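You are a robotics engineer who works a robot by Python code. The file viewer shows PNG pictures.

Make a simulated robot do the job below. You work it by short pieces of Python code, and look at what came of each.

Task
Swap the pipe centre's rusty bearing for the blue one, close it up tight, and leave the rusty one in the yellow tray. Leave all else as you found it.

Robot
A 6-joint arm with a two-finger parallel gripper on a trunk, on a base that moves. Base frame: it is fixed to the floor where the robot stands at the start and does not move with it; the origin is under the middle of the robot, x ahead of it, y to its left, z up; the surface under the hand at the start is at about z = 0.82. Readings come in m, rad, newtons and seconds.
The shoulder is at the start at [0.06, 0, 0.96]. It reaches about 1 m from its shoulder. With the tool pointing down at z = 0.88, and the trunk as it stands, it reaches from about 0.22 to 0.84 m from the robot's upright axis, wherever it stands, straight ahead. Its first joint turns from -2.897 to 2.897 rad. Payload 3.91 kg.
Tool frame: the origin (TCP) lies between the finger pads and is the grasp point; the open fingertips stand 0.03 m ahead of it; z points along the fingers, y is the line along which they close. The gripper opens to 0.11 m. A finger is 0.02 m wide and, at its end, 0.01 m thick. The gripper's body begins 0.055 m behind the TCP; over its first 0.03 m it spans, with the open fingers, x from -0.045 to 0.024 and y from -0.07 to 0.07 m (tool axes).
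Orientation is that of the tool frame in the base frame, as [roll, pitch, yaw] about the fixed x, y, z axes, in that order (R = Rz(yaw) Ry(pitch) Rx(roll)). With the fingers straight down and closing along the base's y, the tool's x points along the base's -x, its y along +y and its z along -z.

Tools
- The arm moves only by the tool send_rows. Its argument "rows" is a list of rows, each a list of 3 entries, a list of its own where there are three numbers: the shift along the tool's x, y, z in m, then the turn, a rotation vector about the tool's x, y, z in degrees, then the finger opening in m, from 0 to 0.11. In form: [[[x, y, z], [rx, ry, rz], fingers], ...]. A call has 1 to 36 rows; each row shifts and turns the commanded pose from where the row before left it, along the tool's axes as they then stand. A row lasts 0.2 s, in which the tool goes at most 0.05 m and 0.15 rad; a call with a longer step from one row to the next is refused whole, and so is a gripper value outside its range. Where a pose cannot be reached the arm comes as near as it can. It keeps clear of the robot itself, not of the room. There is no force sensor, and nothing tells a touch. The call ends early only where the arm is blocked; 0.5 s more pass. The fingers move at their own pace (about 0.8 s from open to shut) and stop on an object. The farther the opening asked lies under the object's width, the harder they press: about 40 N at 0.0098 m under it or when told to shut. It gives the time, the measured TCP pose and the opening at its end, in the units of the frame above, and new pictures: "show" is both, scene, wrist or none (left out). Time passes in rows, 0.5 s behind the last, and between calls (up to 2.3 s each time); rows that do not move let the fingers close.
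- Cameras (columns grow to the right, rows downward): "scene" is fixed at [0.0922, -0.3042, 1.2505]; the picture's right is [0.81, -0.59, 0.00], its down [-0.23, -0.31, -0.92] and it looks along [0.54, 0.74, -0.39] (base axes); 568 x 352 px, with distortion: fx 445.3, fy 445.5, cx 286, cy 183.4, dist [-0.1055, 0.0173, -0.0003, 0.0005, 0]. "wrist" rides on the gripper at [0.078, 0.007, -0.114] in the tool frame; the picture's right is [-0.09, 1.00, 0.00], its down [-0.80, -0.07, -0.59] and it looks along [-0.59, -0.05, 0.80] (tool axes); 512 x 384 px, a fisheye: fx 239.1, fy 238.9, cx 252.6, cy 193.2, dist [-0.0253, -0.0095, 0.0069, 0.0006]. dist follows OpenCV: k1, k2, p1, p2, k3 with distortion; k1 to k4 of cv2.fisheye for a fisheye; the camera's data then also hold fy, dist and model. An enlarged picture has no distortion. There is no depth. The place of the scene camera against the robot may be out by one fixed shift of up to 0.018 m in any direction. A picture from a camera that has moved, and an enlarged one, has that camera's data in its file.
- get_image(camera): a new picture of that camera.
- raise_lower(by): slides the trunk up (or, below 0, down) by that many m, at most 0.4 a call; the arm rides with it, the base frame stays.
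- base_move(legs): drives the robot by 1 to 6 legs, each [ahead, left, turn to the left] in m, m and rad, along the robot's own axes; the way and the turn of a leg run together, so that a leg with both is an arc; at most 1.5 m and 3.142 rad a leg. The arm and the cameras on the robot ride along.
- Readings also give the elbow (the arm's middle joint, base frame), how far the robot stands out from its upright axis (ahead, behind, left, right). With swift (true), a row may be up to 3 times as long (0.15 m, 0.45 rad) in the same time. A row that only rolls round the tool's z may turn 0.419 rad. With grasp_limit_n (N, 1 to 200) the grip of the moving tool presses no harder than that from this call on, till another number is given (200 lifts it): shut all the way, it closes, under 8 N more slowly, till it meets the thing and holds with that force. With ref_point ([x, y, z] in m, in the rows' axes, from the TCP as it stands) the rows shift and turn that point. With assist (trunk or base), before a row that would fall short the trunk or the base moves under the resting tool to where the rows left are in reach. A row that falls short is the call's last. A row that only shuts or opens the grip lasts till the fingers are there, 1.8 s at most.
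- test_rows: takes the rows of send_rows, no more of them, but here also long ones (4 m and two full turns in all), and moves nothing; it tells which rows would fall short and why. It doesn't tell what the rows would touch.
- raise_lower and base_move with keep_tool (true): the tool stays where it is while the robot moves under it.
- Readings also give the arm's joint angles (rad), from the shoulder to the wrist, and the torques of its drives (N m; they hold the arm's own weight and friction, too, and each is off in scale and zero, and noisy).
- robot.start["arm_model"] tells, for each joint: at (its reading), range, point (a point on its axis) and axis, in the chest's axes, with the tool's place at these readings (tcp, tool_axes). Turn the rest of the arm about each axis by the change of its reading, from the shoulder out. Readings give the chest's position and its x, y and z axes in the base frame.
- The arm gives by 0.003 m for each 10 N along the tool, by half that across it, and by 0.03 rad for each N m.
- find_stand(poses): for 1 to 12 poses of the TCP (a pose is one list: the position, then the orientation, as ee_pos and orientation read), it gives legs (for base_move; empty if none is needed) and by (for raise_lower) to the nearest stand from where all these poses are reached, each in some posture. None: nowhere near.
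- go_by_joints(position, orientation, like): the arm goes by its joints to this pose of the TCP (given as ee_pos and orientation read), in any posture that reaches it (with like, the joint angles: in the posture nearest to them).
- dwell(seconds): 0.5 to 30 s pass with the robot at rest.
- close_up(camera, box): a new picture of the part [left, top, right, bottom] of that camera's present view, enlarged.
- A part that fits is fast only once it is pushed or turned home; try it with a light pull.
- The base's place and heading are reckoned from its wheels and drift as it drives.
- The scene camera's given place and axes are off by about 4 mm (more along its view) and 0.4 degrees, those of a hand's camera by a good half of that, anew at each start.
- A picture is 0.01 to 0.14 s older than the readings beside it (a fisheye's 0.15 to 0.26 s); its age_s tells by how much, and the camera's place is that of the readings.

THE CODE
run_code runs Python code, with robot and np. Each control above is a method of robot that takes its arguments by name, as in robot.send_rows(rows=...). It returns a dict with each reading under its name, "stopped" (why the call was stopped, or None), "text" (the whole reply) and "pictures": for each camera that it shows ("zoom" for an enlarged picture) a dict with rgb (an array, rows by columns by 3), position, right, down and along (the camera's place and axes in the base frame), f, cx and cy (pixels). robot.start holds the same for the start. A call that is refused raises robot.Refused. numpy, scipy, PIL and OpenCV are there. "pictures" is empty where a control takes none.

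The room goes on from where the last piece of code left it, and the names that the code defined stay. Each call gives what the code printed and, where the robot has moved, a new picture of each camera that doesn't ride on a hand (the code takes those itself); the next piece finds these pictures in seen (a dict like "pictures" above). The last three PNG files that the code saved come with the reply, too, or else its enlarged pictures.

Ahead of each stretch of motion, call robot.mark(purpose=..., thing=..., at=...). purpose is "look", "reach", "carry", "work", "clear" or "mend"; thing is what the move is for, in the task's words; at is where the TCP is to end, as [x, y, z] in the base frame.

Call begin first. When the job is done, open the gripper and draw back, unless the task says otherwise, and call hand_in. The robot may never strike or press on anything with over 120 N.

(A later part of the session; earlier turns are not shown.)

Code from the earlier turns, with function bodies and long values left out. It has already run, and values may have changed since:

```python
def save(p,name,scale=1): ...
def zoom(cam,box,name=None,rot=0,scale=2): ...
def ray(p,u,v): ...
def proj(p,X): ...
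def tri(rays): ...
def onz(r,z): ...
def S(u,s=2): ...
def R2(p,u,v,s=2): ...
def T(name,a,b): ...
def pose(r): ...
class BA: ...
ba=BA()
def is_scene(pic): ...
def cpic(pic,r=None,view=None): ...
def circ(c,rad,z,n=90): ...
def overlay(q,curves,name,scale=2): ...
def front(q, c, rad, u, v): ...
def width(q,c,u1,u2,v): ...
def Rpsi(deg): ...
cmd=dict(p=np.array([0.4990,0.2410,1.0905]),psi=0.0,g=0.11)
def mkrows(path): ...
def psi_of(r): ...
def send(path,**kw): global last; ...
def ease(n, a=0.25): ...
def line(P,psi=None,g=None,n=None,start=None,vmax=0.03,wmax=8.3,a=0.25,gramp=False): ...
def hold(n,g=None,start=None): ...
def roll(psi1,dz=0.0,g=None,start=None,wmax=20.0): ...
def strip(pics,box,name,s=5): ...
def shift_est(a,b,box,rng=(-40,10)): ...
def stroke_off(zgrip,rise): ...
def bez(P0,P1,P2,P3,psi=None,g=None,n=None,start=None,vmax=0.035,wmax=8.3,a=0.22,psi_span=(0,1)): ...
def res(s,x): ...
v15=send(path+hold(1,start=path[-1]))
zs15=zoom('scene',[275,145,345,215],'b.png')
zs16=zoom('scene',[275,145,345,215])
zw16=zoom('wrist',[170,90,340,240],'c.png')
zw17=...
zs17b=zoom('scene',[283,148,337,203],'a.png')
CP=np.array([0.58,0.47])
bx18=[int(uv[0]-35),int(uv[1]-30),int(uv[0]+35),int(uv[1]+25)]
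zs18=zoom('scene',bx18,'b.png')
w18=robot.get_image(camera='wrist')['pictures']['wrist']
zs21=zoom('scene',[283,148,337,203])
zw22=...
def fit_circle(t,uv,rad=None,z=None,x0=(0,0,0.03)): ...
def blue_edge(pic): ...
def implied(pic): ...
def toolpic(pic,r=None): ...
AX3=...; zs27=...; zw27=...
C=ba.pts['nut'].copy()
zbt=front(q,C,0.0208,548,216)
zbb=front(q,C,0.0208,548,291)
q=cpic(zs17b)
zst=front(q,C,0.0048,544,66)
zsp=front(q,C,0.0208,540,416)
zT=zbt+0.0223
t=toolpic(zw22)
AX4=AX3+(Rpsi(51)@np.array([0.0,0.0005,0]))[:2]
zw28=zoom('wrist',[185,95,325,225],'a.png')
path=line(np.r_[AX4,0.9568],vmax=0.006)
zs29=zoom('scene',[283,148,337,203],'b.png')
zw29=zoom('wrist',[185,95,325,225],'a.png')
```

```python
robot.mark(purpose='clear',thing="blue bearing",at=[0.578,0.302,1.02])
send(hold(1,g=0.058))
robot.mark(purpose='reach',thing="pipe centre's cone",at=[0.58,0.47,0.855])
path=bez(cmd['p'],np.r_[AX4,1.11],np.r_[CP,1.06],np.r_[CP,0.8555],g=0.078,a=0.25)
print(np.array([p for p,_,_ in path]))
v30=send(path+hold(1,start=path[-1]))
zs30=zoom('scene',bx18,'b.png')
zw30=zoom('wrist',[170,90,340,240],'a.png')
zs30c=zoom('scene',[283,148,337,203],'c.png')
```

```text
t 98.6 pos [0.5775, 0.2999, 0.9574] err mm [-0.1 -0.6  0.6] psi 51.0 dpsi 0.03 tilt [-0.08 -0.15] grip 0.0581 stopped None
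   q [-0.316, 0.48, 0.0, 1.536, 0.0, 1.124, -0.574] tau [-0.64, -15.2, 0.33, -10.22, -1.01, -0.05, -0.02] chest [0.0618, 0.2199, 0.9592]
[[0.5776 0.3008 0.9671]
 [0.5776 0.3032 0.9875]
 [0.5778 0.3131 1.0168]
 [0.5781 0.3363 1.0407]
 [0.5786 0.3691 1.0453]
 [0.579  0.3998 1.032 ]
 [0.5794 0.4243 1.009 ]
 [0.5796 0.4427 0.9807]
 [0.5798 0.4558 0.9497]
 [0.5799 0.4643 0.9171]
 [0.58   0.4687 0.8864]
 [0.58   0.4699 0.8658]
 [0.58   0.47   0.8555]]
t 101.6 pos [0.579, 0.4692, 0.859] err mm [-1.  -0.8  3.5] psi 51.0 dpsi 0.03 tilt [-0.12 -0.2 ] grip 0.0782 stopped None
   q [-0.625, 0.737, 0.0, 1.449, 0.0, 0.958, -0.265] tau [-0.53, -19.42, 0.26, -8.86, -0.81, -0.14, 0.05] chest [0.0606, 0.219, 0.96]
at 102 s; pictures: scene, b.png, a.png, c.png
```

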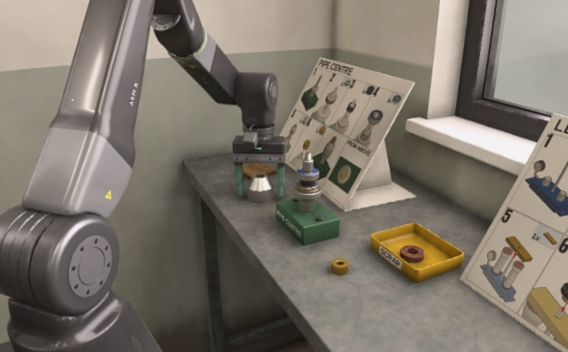

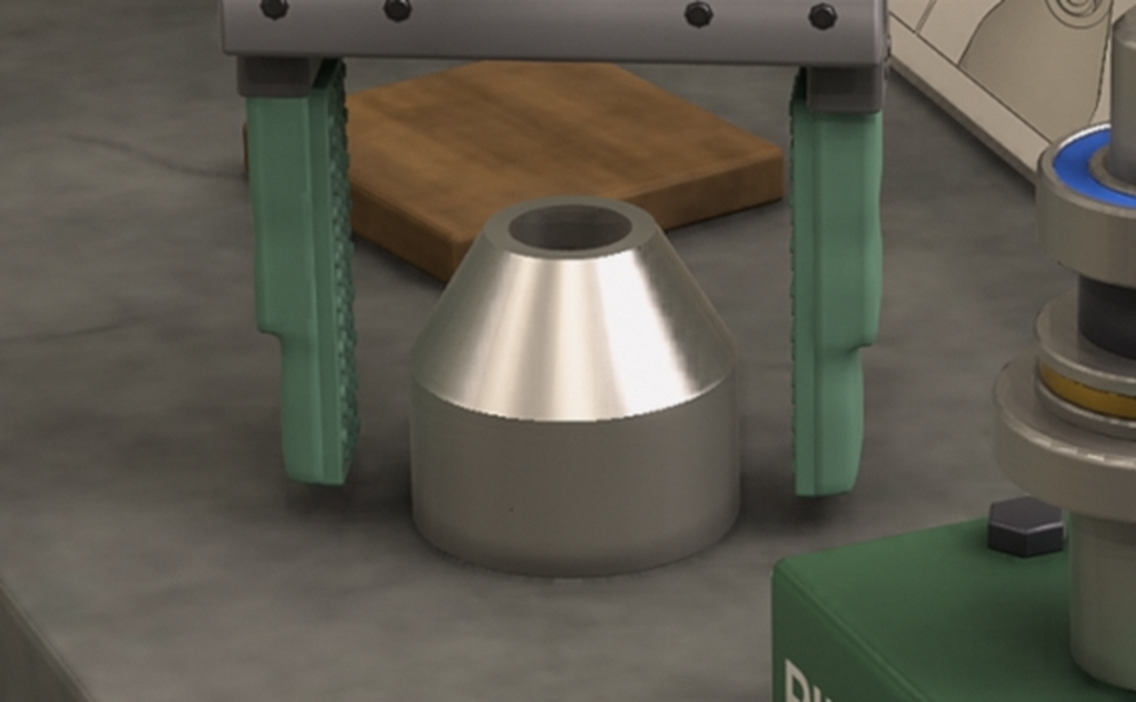

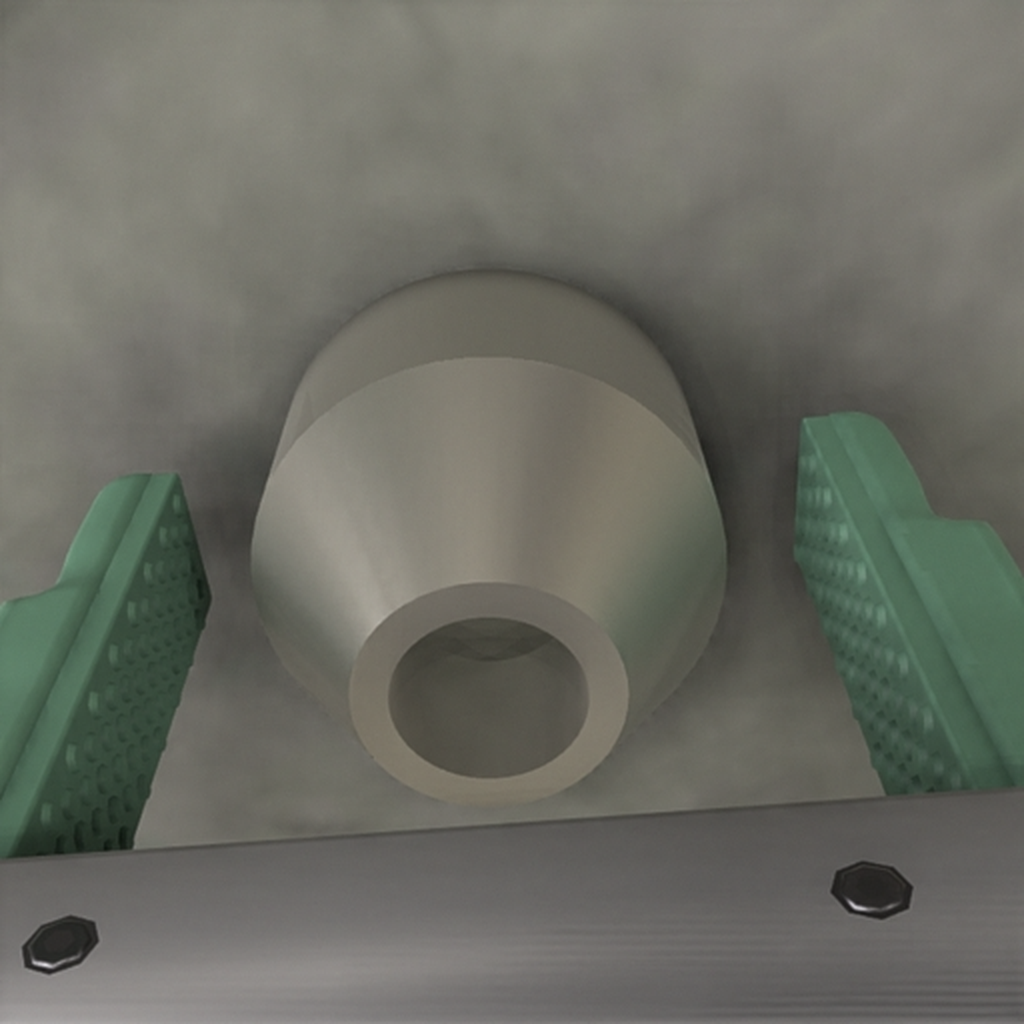

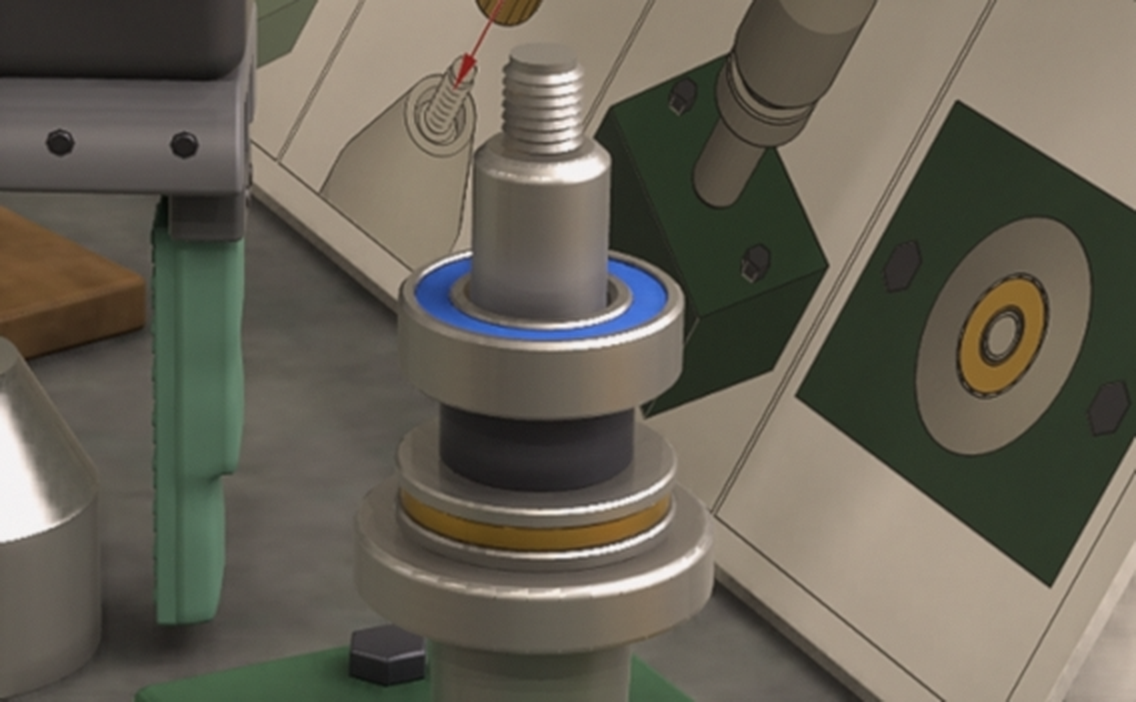

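```python
print('first',fit_circle(toolpic(zw16),[(350,738),(640,738),(495,619),(392,654),(598,654)],rad=0.015,x0=(0,0,-0.01)))
print('first shoulder',fit_circle(toolpic(zw16),[(249,590),(741,585),(495,381),(330,440),(660,440)][:3],rad=0.0287,x0=(0,0,0.01)))
print('now',fit_circle(toolpic(zw30),[(350,696),(629,696),(489,582),(489,806)],rad=0.015,x0=(0,0,-0.01)))
print('now shoulder',fit_circle(toolpic(zw30),[(251,560),(727,560),(489,356)],rad=0.0287,x0=(0,0,0.01)))
print('lifted',fit_circle(toolpic(zw17),[(356,800),(635,800),(495,686)],rad=0.015,x0=(0,0,-0.01)))
```

```text
first (array([-0.0017, -0.0001, -0.014 ]), np.float64(5.408976728951419e-05))
first shoulder (array([-0.0006,  0.0001,  0.0086]), np.float64(1.2264798244634736e-08))
now (array([-0.0013, -0.0006, -0.0076]), np.float64(2.0363887413462455e-05))
now shoulder (array([-0.0003, -0.0006,  0.0149]), np.float64(1.9427831450066282e-12))
lifted (array([-0.0017, -0.    , -0.0136]), np.float64(1.0663486268327782e-09))
at 102 s; pictures: none, as the robot has not moved
```

```python
w30=robot.get_image(camera='wrist')['pictures']['wrist']
strip([w18,w30],(185,105,320,230),'a.png',4)
strip([zs18,zs30],(110,0,460,300),'b.png',2)
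q=cpic(zs30); c=np.array([0.579,0.4695])
print('cone bottom',front(q,c,0.0287,575,577),'shoulder',front(q,c,0.0287,574,421),'tip',front(q,c+[-0.006,-0.008],0.0001,570,490))
q=cpic(zs15); print('first: bottom',front(q,C,0.0287,543,469),'shoulder',front(q,C,0.0287,545,319),'tip',front(q,C[:2]+[-0.006,-0.008],0.0001,542,395) if False else '')
for z,r_ in ((zs15,v15),(zs30,v30)):
    p,R=pose(r_); print((proj(cpic(z),[p+R@np.array([0.0097,s*(r_['grip_width']/2+0.0008),0.0318]) for s in (1,-1)])+0.5)*2-0.5)
```

```text
cone bottom 0.8187955644127526 shoulder 0.8483279050469974 tip 0.8267907522412506
first: bottom 0.9086945285646748 shoulder 0.9384622654748662 tip 
[[324.8159 386.7434]
 [760.7218 395.3765]]
[[343.1382 482.9341]
 [796.3313 491.6919]]
at 102 s; pictures: a.png, b.png
```

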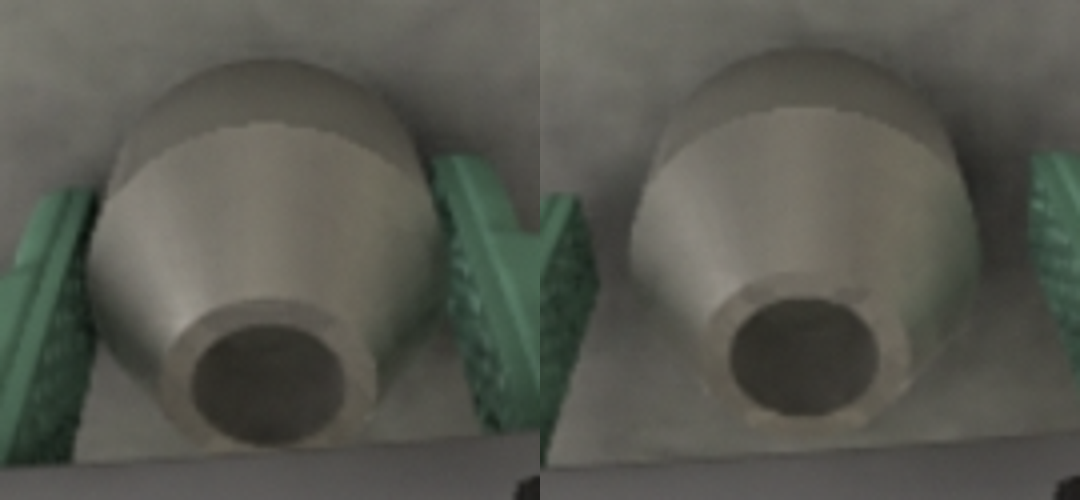

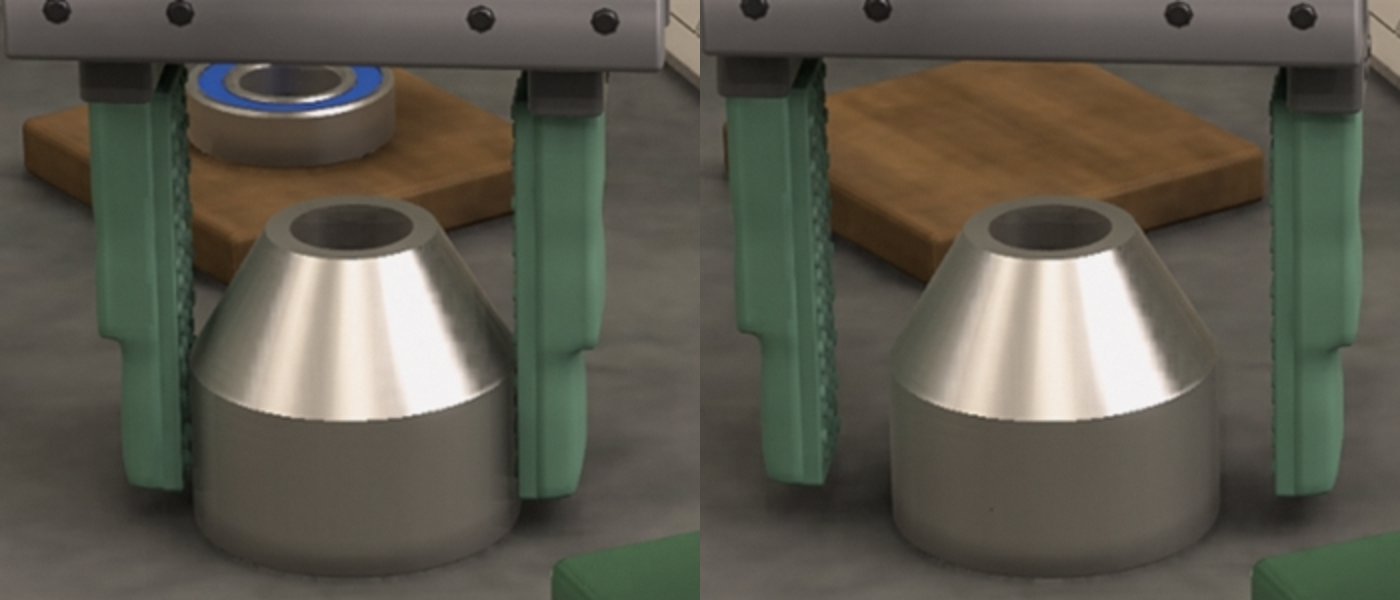

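```python
def soft_end(path,steps=(0.003,0.0008)):
    # last stretch in shorter steps, so that the hand is at rest when the pictures are taken
    P,a,g=path[-1]; d=path[-2][0]-P; L=np.linalg.norm(d)
    return path[:-1]+[(P+d/L*s,a,g) for s in steps if s<0.7*L]+[(P,a,g)]
robot.mark(purpose='carry',thing="pipe centre's cone",at=[0.578,0.300,1.02])
v31=send(hold(1,g=0.0))
zw31=zoom('wrist',[170,90,340,240],'c.png')
if abs(v31['grip_width']-0.057)<0.003:
    path=bez(cmd['p'],np.r_[CP,1.05],np.r_[AX4[0],AX4[1]+0.025,1.10],np.r_[AX4,1.021],vmax=0.032,a=0.28)
    path=soft_end(path)
    print(np.array([p for p,_,_ in path]))
    v32=send(path)
    zs32=zoom('scene',[272,112,348,200],'b.png')
    zw32=zoom('wrist',[170,70,340,240],'a.png')
```

```text
t 102.7 pos [0.5791, 0.469, 0.8591] err mm [-0.9 -1.   3.6] psi 51.0 dpsi -0.03 tilt [-0.19 -0.29] grip 0.0575 stopped None
   q [-0.625, 0.737, 0.0, 1.447, -0.002, 0.962, -0.265] tau [-0.25, -19.88, 0.62, -9.46, -0.78, -0.16, -0.08] chest [0.0604, 0.219, 0.96]
[[0.58   0.4699 0.8644]
 [0.58   0.4691 0.8818]
 [0.5799 0.4662 0.9076]
 [0.5798 0.4599 0.938 ]
 [0.5797 0.4501 0.9674]
 [0.5795 0.4363 0.9951]
 [0.5792 0.4179 1.0201]
 [0.5788 0.3948 1.0407]
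 [0.5784 0.367  1.0541]
 [0.578  0.3364 1.0556]
 [0.5777 0.3138 1.0434]
 [0.5776 0.3038 1.0293]
 [0.5776 0.3016 1.0238]
 [0.5776 0.3008 1.0217]
 [0.5776 0.3005 1.021 ]]
t 106.0 pos [0.5772, 0.2992, 1.0236] err mm [-0.4 -1.3  2.6] psi 51.0 dpsi -0.03 tilt [-0.03  0.1 ] grip 0.0575 stopped None
   q [-0.314, 0.41, 0.0, 1.433, 0.002, 1.299, -0.578] tau [-0.21, -16.05, 0.25, -13.57, -1.4, -0.14, 0.01] chest [0.0619, 0.2192, 0.9612]
at 106 s; pictures: scene, c.png, b.png, a.png
```

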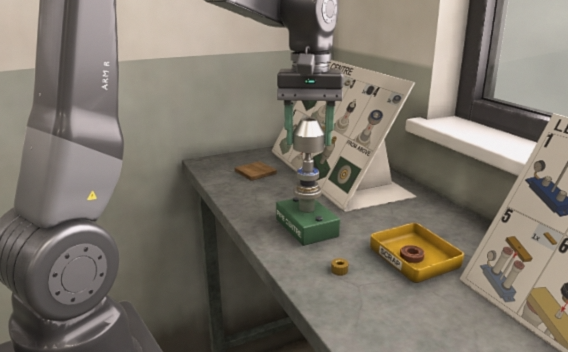

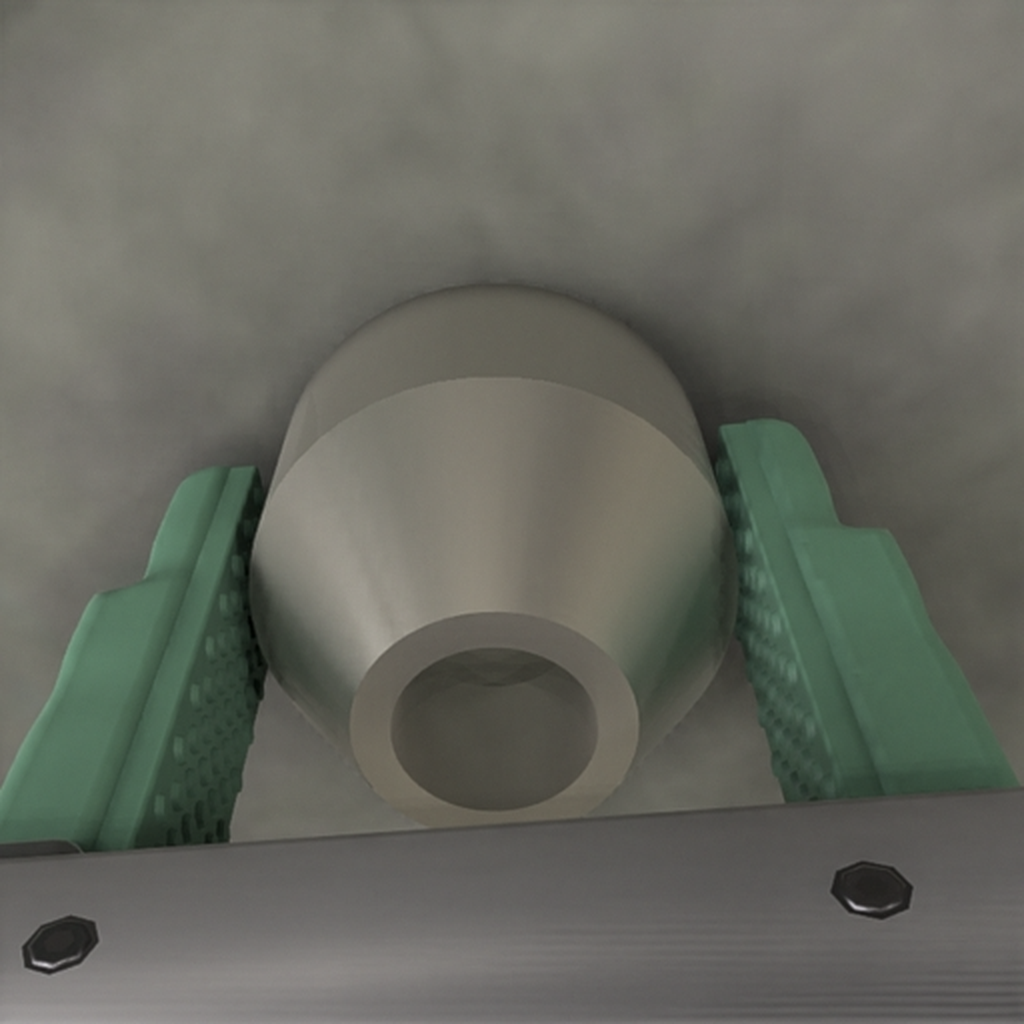

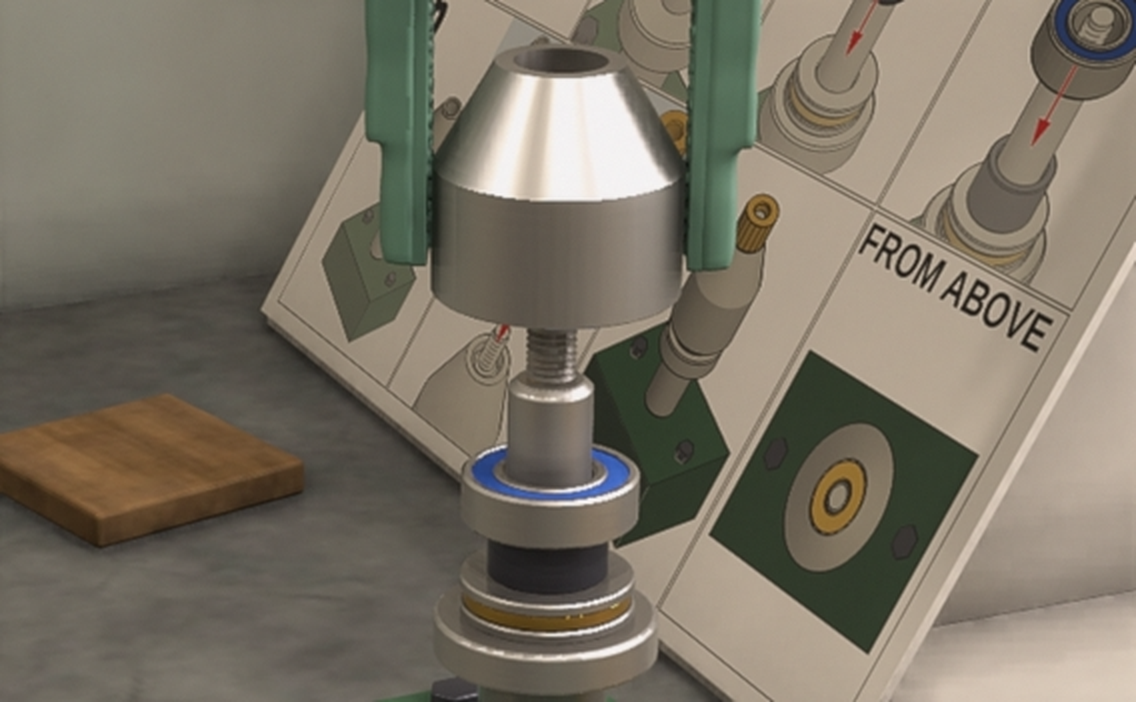

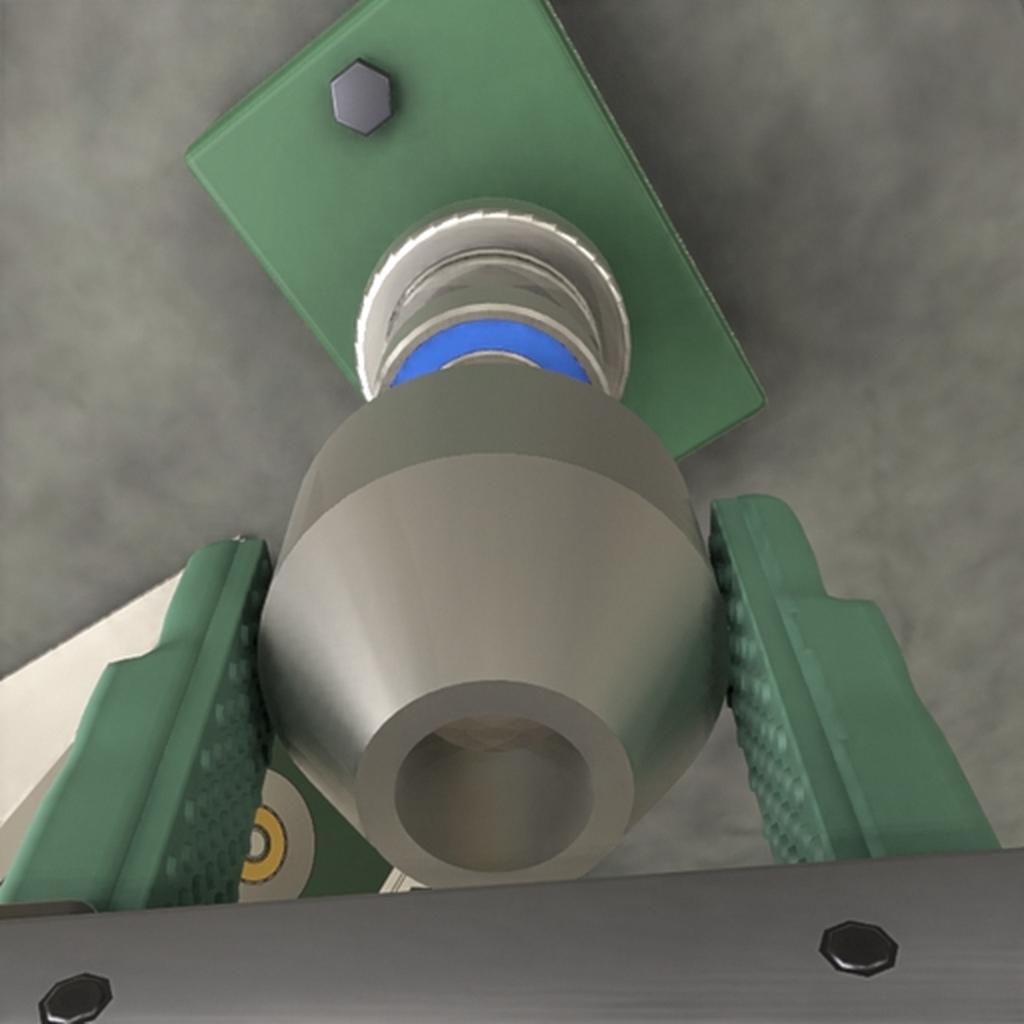

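```python
q=cpic(zs32); print('cone',width(q,C,432,685,240),'brg',width(q,C,461,639,495))
zcb=front(q,C,0.0287,556,329); zcs=front(q,C,0.0287,558,200); print('cone bottom',zcb,'shoulder',zcs)
t=toolpic(zw32); t17=toolpic(zw17)
a,_=fit_circle(t,[(259,655),(729,655),(494,452)],rad=0.0287,x0=(0,0,0.01)); print('shoulder',a)
zT=zcs+a[2]; print(zT)
print('cone bottom',fit_circle(t,[(494,363),(370,402),(620,402)],z=a[2]+0.0296))
print('collar',fit_circle(t,[(356,345),(631,345),(494,210)],z=zT-0.901))
print('blue',fit_circle(t,[(392,385),(588,380),(494,320),(440,334),(548,333)],z=zT-0.9395))
a17,_=fit_circle(t17,[(259,660),(729,660),(495,457)],rad=0.0287,x0=(0,0,0.01)); print('17 shoulder',a17)
print('17 collar',fit_circle(t17,[(360,345),(634,345),(497,208)],z=1.0207+a17[2]-0.901))
```

```text
cone (np.float64(0.05785730303480065), np.float64(0.0011910721679286689)) brg (np.float64(0.04196507210089431), np.float64(0.0003908518447362057))
cone bottom 0.9837467363205792 shoulder 1.0136880133202635
shoulder [-0.0007 -0.      0.0104]
1.024092890267856
cone bottom (array([-0.001 ,  0.0001,  0.0287]), np.float64(1.4899765590458022e-15))
collar (array([0.0007, 0.0003, 0.0269]), np.float64(8.026292007724901e-10))
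blue (array([0.0015, 0.    , 0.0181]), np.float64(0.0001725768564061758))
17 shoulder [-0.0012 -0.0001  0.0101]
17 collar (array([-0.0011,  0.0009,  0.0275]), np.float64(1.3354592187529513e-11))
at 106 s; pictures: none, as the robot has not moved
```

```python
AX5=AX4+(Rpsi(51)@np.array([0.0014,0.0005,0]))[:2]; print(AX5)
robot.mark(purpose='carry',thing="pipe centre's cone",at=[0.577,0.300,0.946])
path=soft_end(line(np.r_[AX5,0.981],vmax=0.011))
path=[(np.r_[AX5,p[2]] if i>0 else p,a,g) for i,(p,a,g) in enumerate(path)]
v33=send(path)
zs33=zoom('scene',[278,135,342,205],'b.png')
zw33=zoom('wrist',[170,70,340,240],'a.png')
```

```text
[0.5763 0.2997]
t 107.7 pos [0.5772, 0.3004, 0.9818] err mm [0.9 0.7 0.8] psi 51.0 dpsi -0.03 tilt [-0.03  0.1 ] grip 0.0575 stopped None
   q [-0.316, 0.449, 0.0, 1.503, 0.002, 1.19, -0.576] tau [-0.87, -16.33, 0.27, -13.29, -1.37, -0.06, 0.0] chest [0.0619, 0.2192, 0.9612]
at 108 s; pictures: scene, b.png, a.png
```

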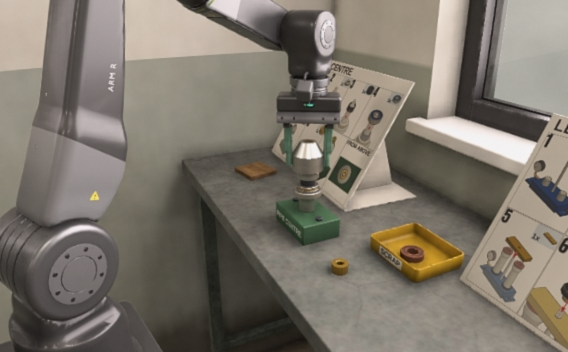

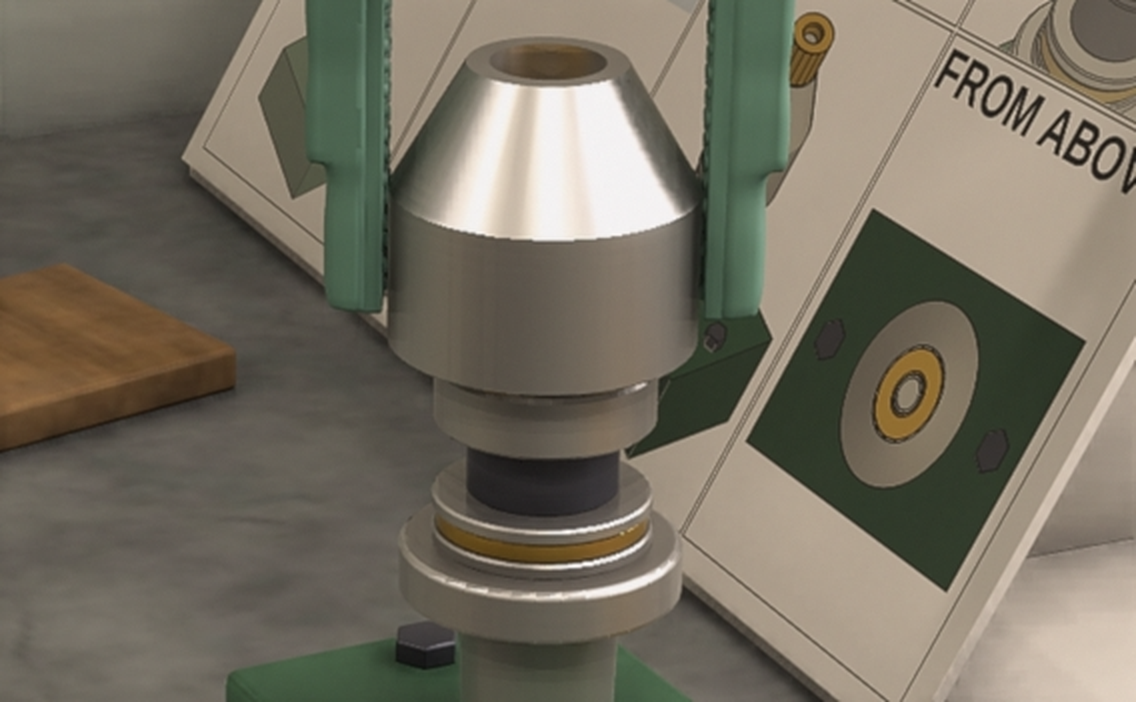

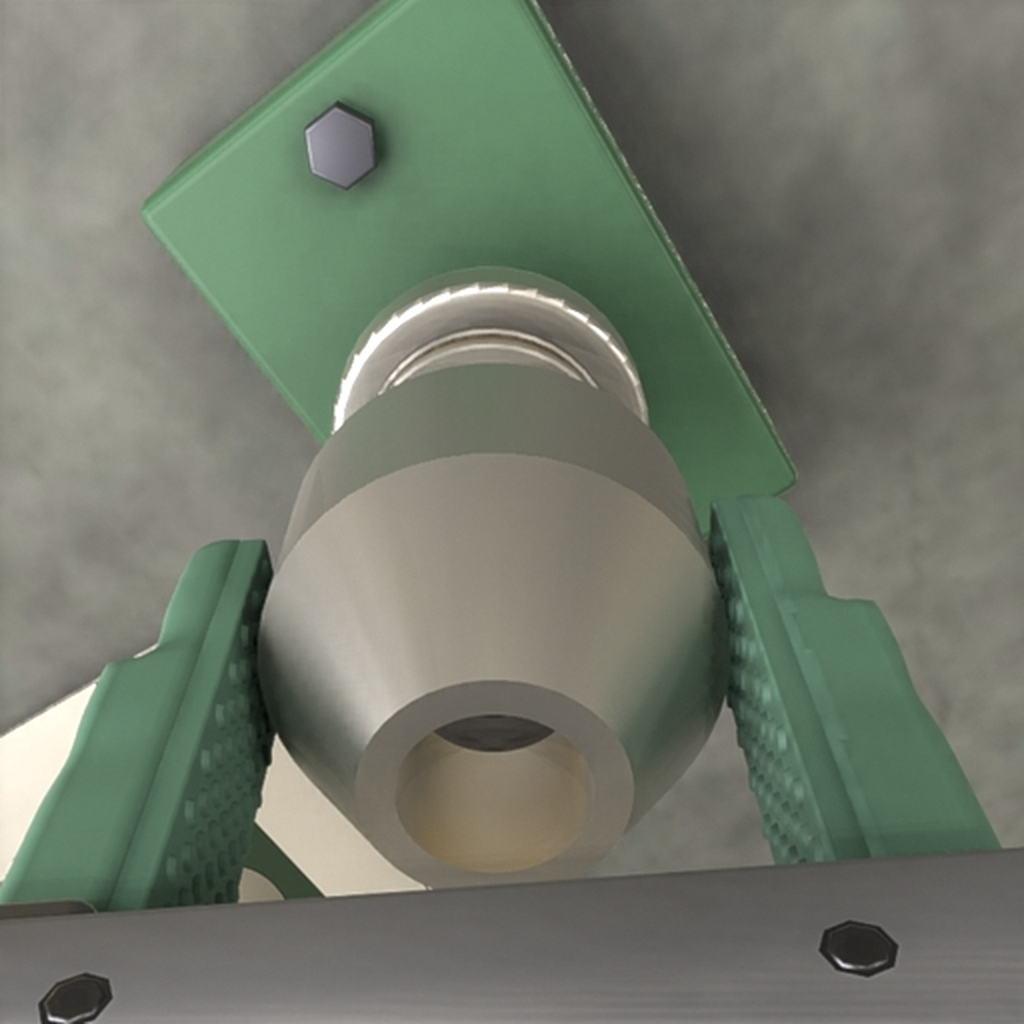

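```python
q=cpic(zs33); print('cone',width(q,C,387,699,330),'brg',width(q,C,434,657,415),'collar',width(q,C,399,682,560))
zcb=front(q,C,0.0287,543,397); zcs=front(q,C,0.0287,546,240); print('cone bottom',zcb,'shoulder',zcs)
t=toolpic(zw33); zT=zcs+0.0104
print('collar outer bottom edge',fit_circle(t,[(490,266),(400,294),(580,294)],z=zT-0.8935))
print('collar',fit_circle(t,[(333,420),(648,415),(491,286)],z=zT-0.901))
print('bolt',onz(R2(t,341,149),zT-ba.pts['bolt'][2])[:2]-(Rpsi(51).T@(ba.pts['bolt']-C))[:2])
t=toolpic(zw32); print('bolt 32',onz(R2(t,362,100),1.0241-ba.pts['bolt'][2])[:2]-(Rpsi(51).T@(ba.pts['bolt']-C))[:2])
t=toolpic(zw16); print('bolt 16',onz(R2(t,311,110),0.9385+0.009-ba.pts['bolt'][2])[:2]-(Rpsi(51).T@(ba.pts['bolt']-C))[:2])
```

```text
cone (np.float64(0.058061696485759984), np.float64(-0.000323776091260131)) brg (np.float64(0.04184448782339906), np.float64(0.0004710515767154533)) collar (np.float64(0.05383615177540303), np.float64(2.9860837073741528e-05))
cone bottom 0.94271254751873 shoulder 0.9728515857179192
collar outer bottom edge (array([-0.0003, -0.0005,  0.0269]), np.float64(1.7043038281250547e-10))
collar (array([-0.0014, -0.0004,  0.027 ]), np.float64(1.1494793264450316e-14))
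bolt [-0.0006 -0.0006]
bolt 32 [ 0.0011 -0.    ]
bolt 16 [-0.0006 -0.0007]
at 108 s; pictures: none, as the robot has not moved
```

```python
AX6=AX5+(Rpsi(51)@np.array([0.0,-0.0005,0]))[:2]
robot.mark(purpose='work',thing="pipe centre's cone",at=[0.577,0.300,0.946])
v34=send([(np.r_[AX6,z],51,0.0) for z in (0.9795,0.977,0.9745,0.972)])
tau=v34['joint torques']; ez=v34['ee_pos'][2]-0.972
if ez<0.003 and tau[1]<-15:
    path=[(np.r_[AX6,z],51,0.0) for z in (0.969,0.9655,0.961,0.956,0.951,0.9475,0.9455,0.9445)]
    v35=send(path)
zs35=zoom('scene',[275,145,345,215],'b.png')
zw35=zoom('wrist',[170,90,340,240],'a.png')
strip([zs16,zs35],(160,15,390,300),'c.png',2)
```

```text
t 108.8 pos [0.5766, 0.2999, 0.9728] err mm [-0.1  0.5  0.8] psi 51 dpsi -0.03 tilt [-0.03  0.1 ] grip 0.0575 stopped None
   q [-0.316, 0.461, 0.0, 1.515, 0.002, 1.166, -0.576] tau [-1.04, -16.85, 0.26, -12.82, -1.22, -0.18, 0.0] chest [0.062, 0.2191, 0.9612]
t 110.7 pos [0.576, 0.3001, 0.949] err mm [-0.7  0.7  4.5] psi 51 dpsi -0.03 tilt [-0.11  0.01] grip 0.0575 stopped None
   q [-0.314, 0.492, 0.0, 1.55, 0.0, 1.1, -0.576] tau [1.24, -14.08, 0.58, -9.99, -1.11, -0.11, -0.04] chest [0.0616, 0.2192, 0.9613]
at 111 s; pictures: scene, b.png, a.png, c.png
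```

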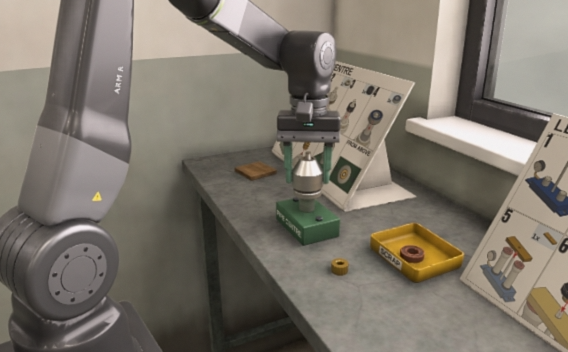

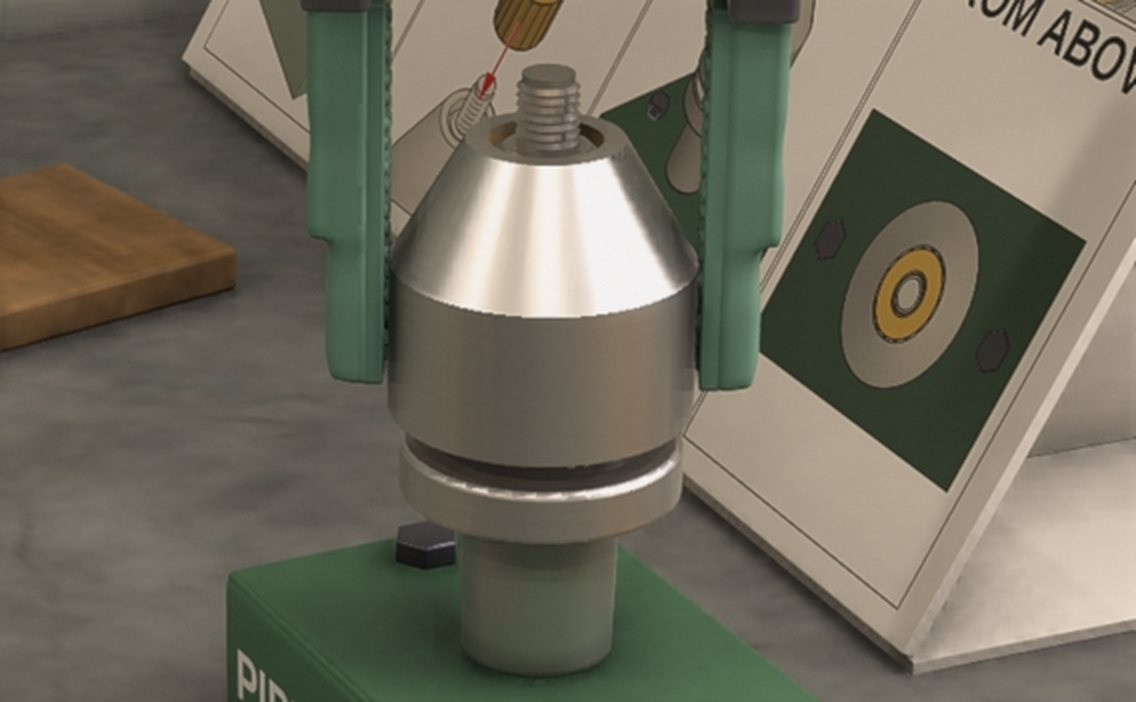

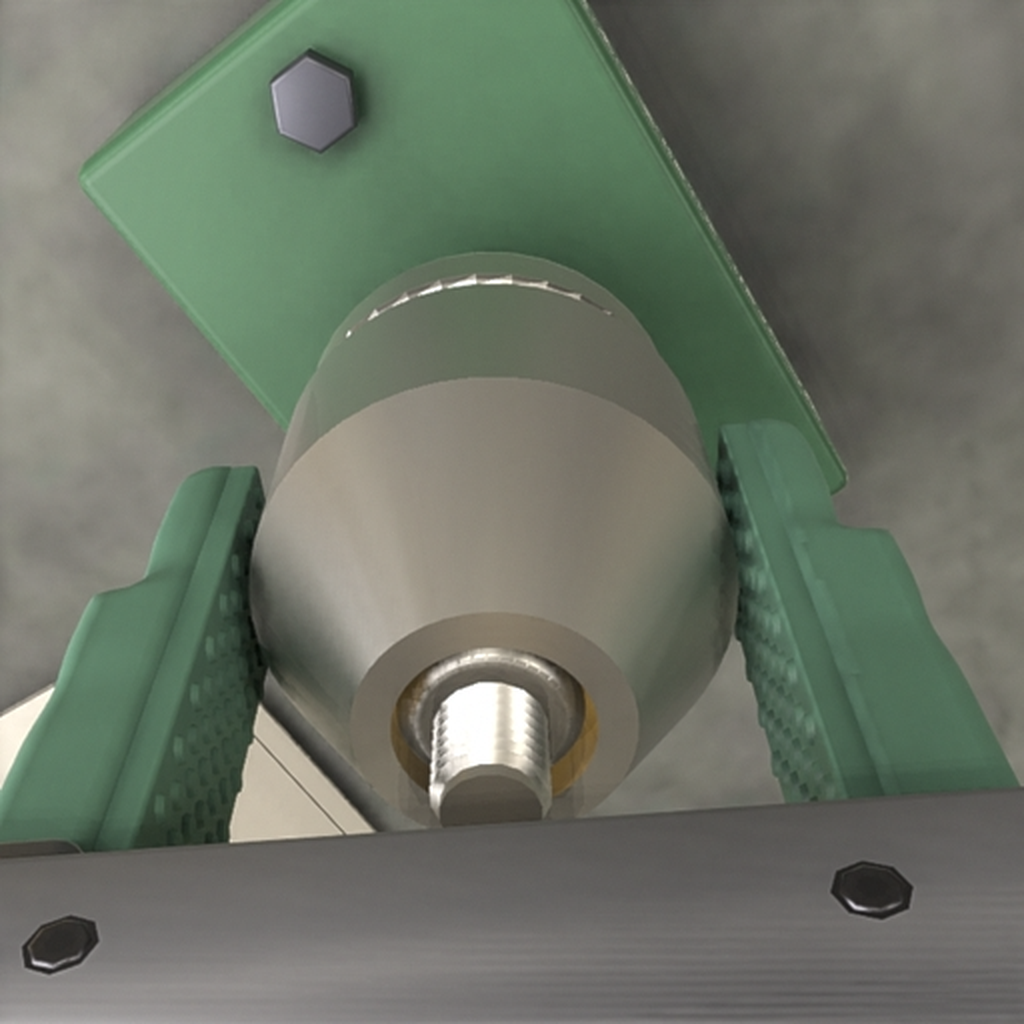

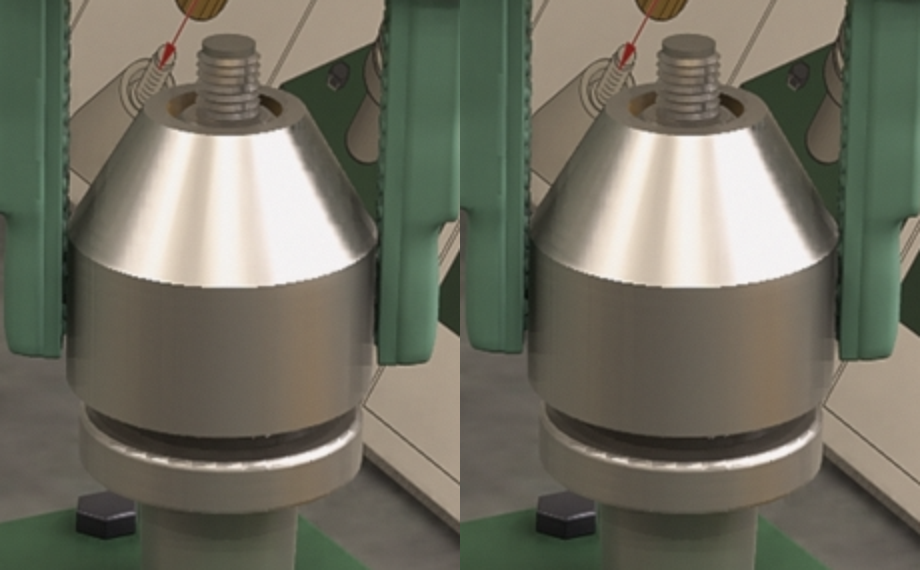

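```python
robot.mark(purpose='clear',thing="pipe centre's cone",at=[0.576,0.297,1.02])
send(hold(1,g=0.076))
robot.mark(purpose='reach',thing="pipe centre's nut",at=[0.53,0.15,0.851])
NP2=np.array([0.5290,0.1497])
path=bez(cmd['p'],np.r_[AX6,1.12],np.r_[NP2,1.05],np.r_[NP2,0.8508],g=0.076,a=0.25)
path=[(p,a,0.076 if i<5 else 0.045) for i,(p,a,g) in enumerate(path)]
path=soft_end(path)
v36=send(path)
zs36=zoom('scene',[300,232,380,287],'b.png')
zw36=zoom('wrist',[195,95,315,215],'a.png')
zs36c=zoom('scene',[283,135,337,190],'c.png')
```

```text
t 111.5 pos [0.5752, 0.2983, 0.9457] err mm [-1.5 -1.1  1.2] psi 51 dpsi -0.03 tilt [-0.11  0.01] grip 0.0756 stopped None
   q [-0.314, 0.496, 0.0, 1.552, 0.0, 1.096, -0.578] tau [-0.79, -15.66, 0.47, -9.63, -0.92, -0.17, 0.03] chest [0.0616, 0.2192, 0.9611]
t 114.9 pos [0.5276, 0.1472, 0.853] err mm [-1.4 -2.5  2.2] psi 51.0 dpsi -0.03 tilt [-0.03  0.1 ] grip 0.0444 stopped None
   q [0.016, 0.569, 0.0, 1.789, 0.002, 0.784, -0.908] tau [0.06, -14.67, 0.45, -7.69, -0.73, 0.02, -0.03] chest [0.0617, 0.2187, 0.9612]
at 115 s; pictures: scene, b.png, a.png, c.png
```

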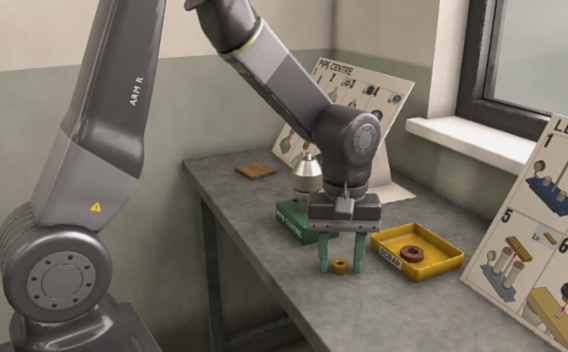

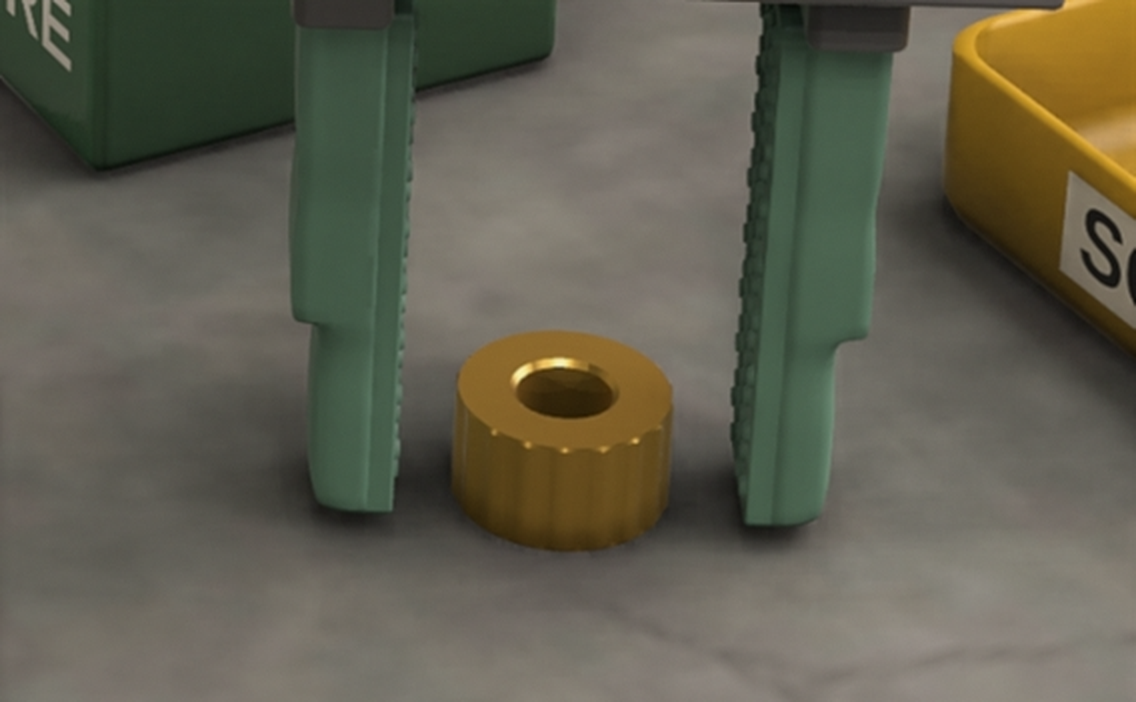

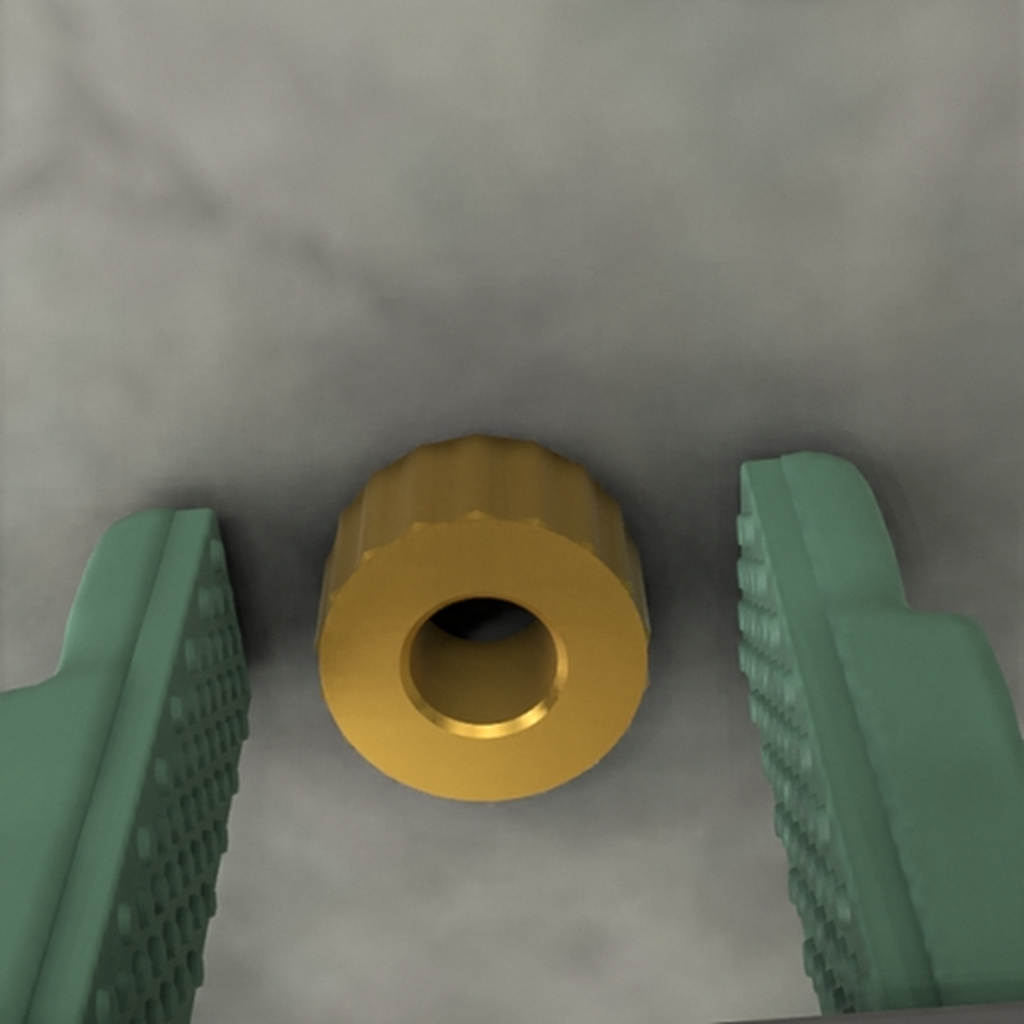

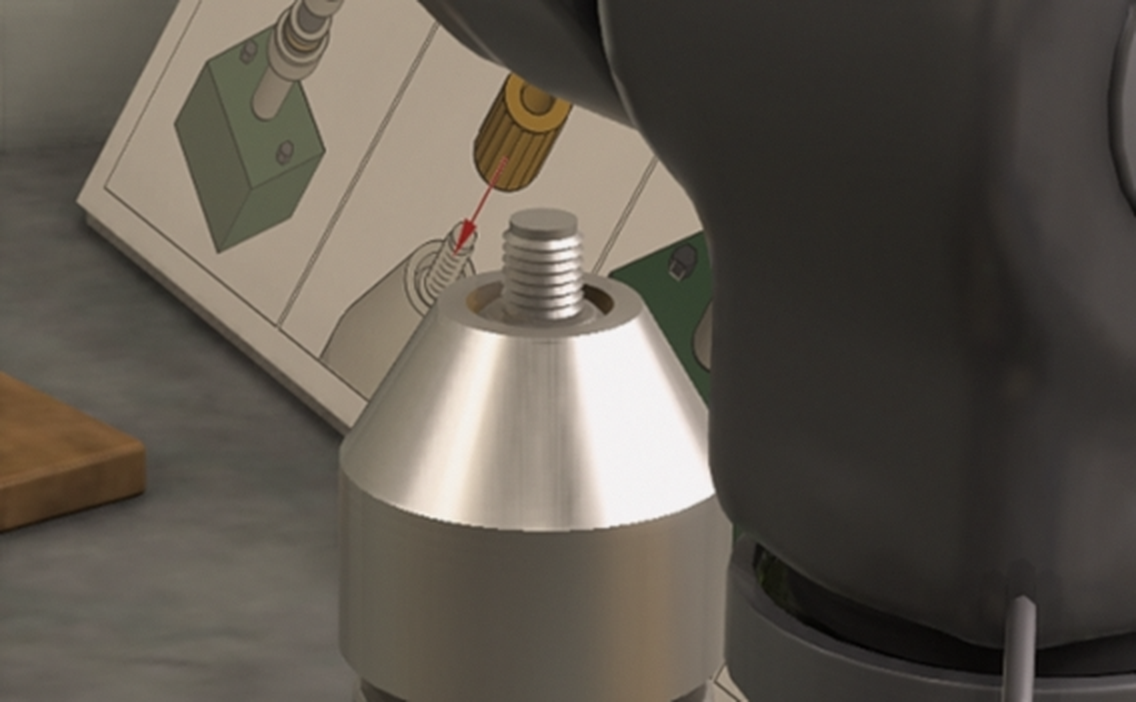

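```python
robot.mark(purpose='carry',thing="pipe centre's nut",at=[0.578,0.300,1.012])
v37=send(hold(1,g=0.0))
zw37=zoom('wrist',[195,95,315,215],'c.png')
AX7=np.array([0.5778,0.3002])
if abs(v37['grip_width']-0.0277)<0.002:
    path=bez(cmd['p'],np.r_[NP2,1.03],np.r_[AX7[0]-0.006,AX7[1]-0.02,1.09],np.r_[AX7,1.0135],psi=185,vmax=0.032,a=0.28,psi_span=(0,0.995))
    path=soft_end(path)+[(np.r_[AX7,1.013],185,0.0)]
    print(np.array([np.r_[p,a] for p,a,_ in path]))
    v38=send(path)
    zs38=zoom('scene',[283,128,337,183],'b.png')
    zw38=zoom('wrist',[195,95,315,215],'a.png')
```

```text
t 116.2 pos [0.5277, 0.1477, 0.8535] err mm [-1.3 -2.   2.7] psi 51.0 dpsi -0.03 tilt [-0.2   0.09] grip 0.028 stopped None
   q [0.014, 0.569, 0.0, 1.789, 0.002, 0.787, -0.906] tau [0.09, -14.42, 0.54, -6.34, -0.73, 0.27, 0.01] chest [0.0617, 0.2188, 0.9612]
[[  0.529    0.1497   0.8561  54.4247]
 [  0.5291   0.15     0.8656  62.2969]
 [  0.5294   0.1508   0.8792  70.3026]
 [  0.53     0.1528   0.897   78.3083]
 [  0.5312   0.1565   0.9178  86.314 ]
 [  0.5329   0.1617   0.9383  94.3196]
 [  0.5352   0.1686   0.9582 102.3253]
 [  0.538    0.1773   0.9773 110.331 ]
 [  0.5415   0.1879   0.9953 118.3367]
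 [  0.5456   0.2005   1.0118 126.3424]
 [  0.5504   0.2152   1.0262 134.348 ]
 [  0.5559   0.2321   1.0378 142.3537]
 [  0.5621   0.251    1.0449 150.3594]
 [  0.5685   0.271    1.045  158.3651]
 [  0.5734   0.2863   1.0374 166.3708]
 [  0.5761   0.2947   1.0271 174.3765]
 [  0.5773   0.2987   1.0185 182.2487]
 [  0.5775   0.2993   1.0164 185.    ]
 [  0.5777   0.3      1.0143 185.    ]
 [  0.5778   0.3002   1.0135 185.    ]
 [  0.5778   0.3002   1.013  185.    ]]
t 120.7 pos [0.5766, 0.3, 1.0153] err mm [-1.2 -0.2  2.3] psi 185 dpsi -0.24 tilt [-0.17  0.02] grip 0.028 stopped None
   q [-0.316, 0.417, 0.0, 1.449, 0.002, 1.278, -2.911] tau [-1.03, -14.84, 0.27, -11.46, -1.12, -0.17, 0.03] chest [0.0616, 0.2192, 0.9612]
at 121 s; pictures: scene, c.png, b.png, a.png
```

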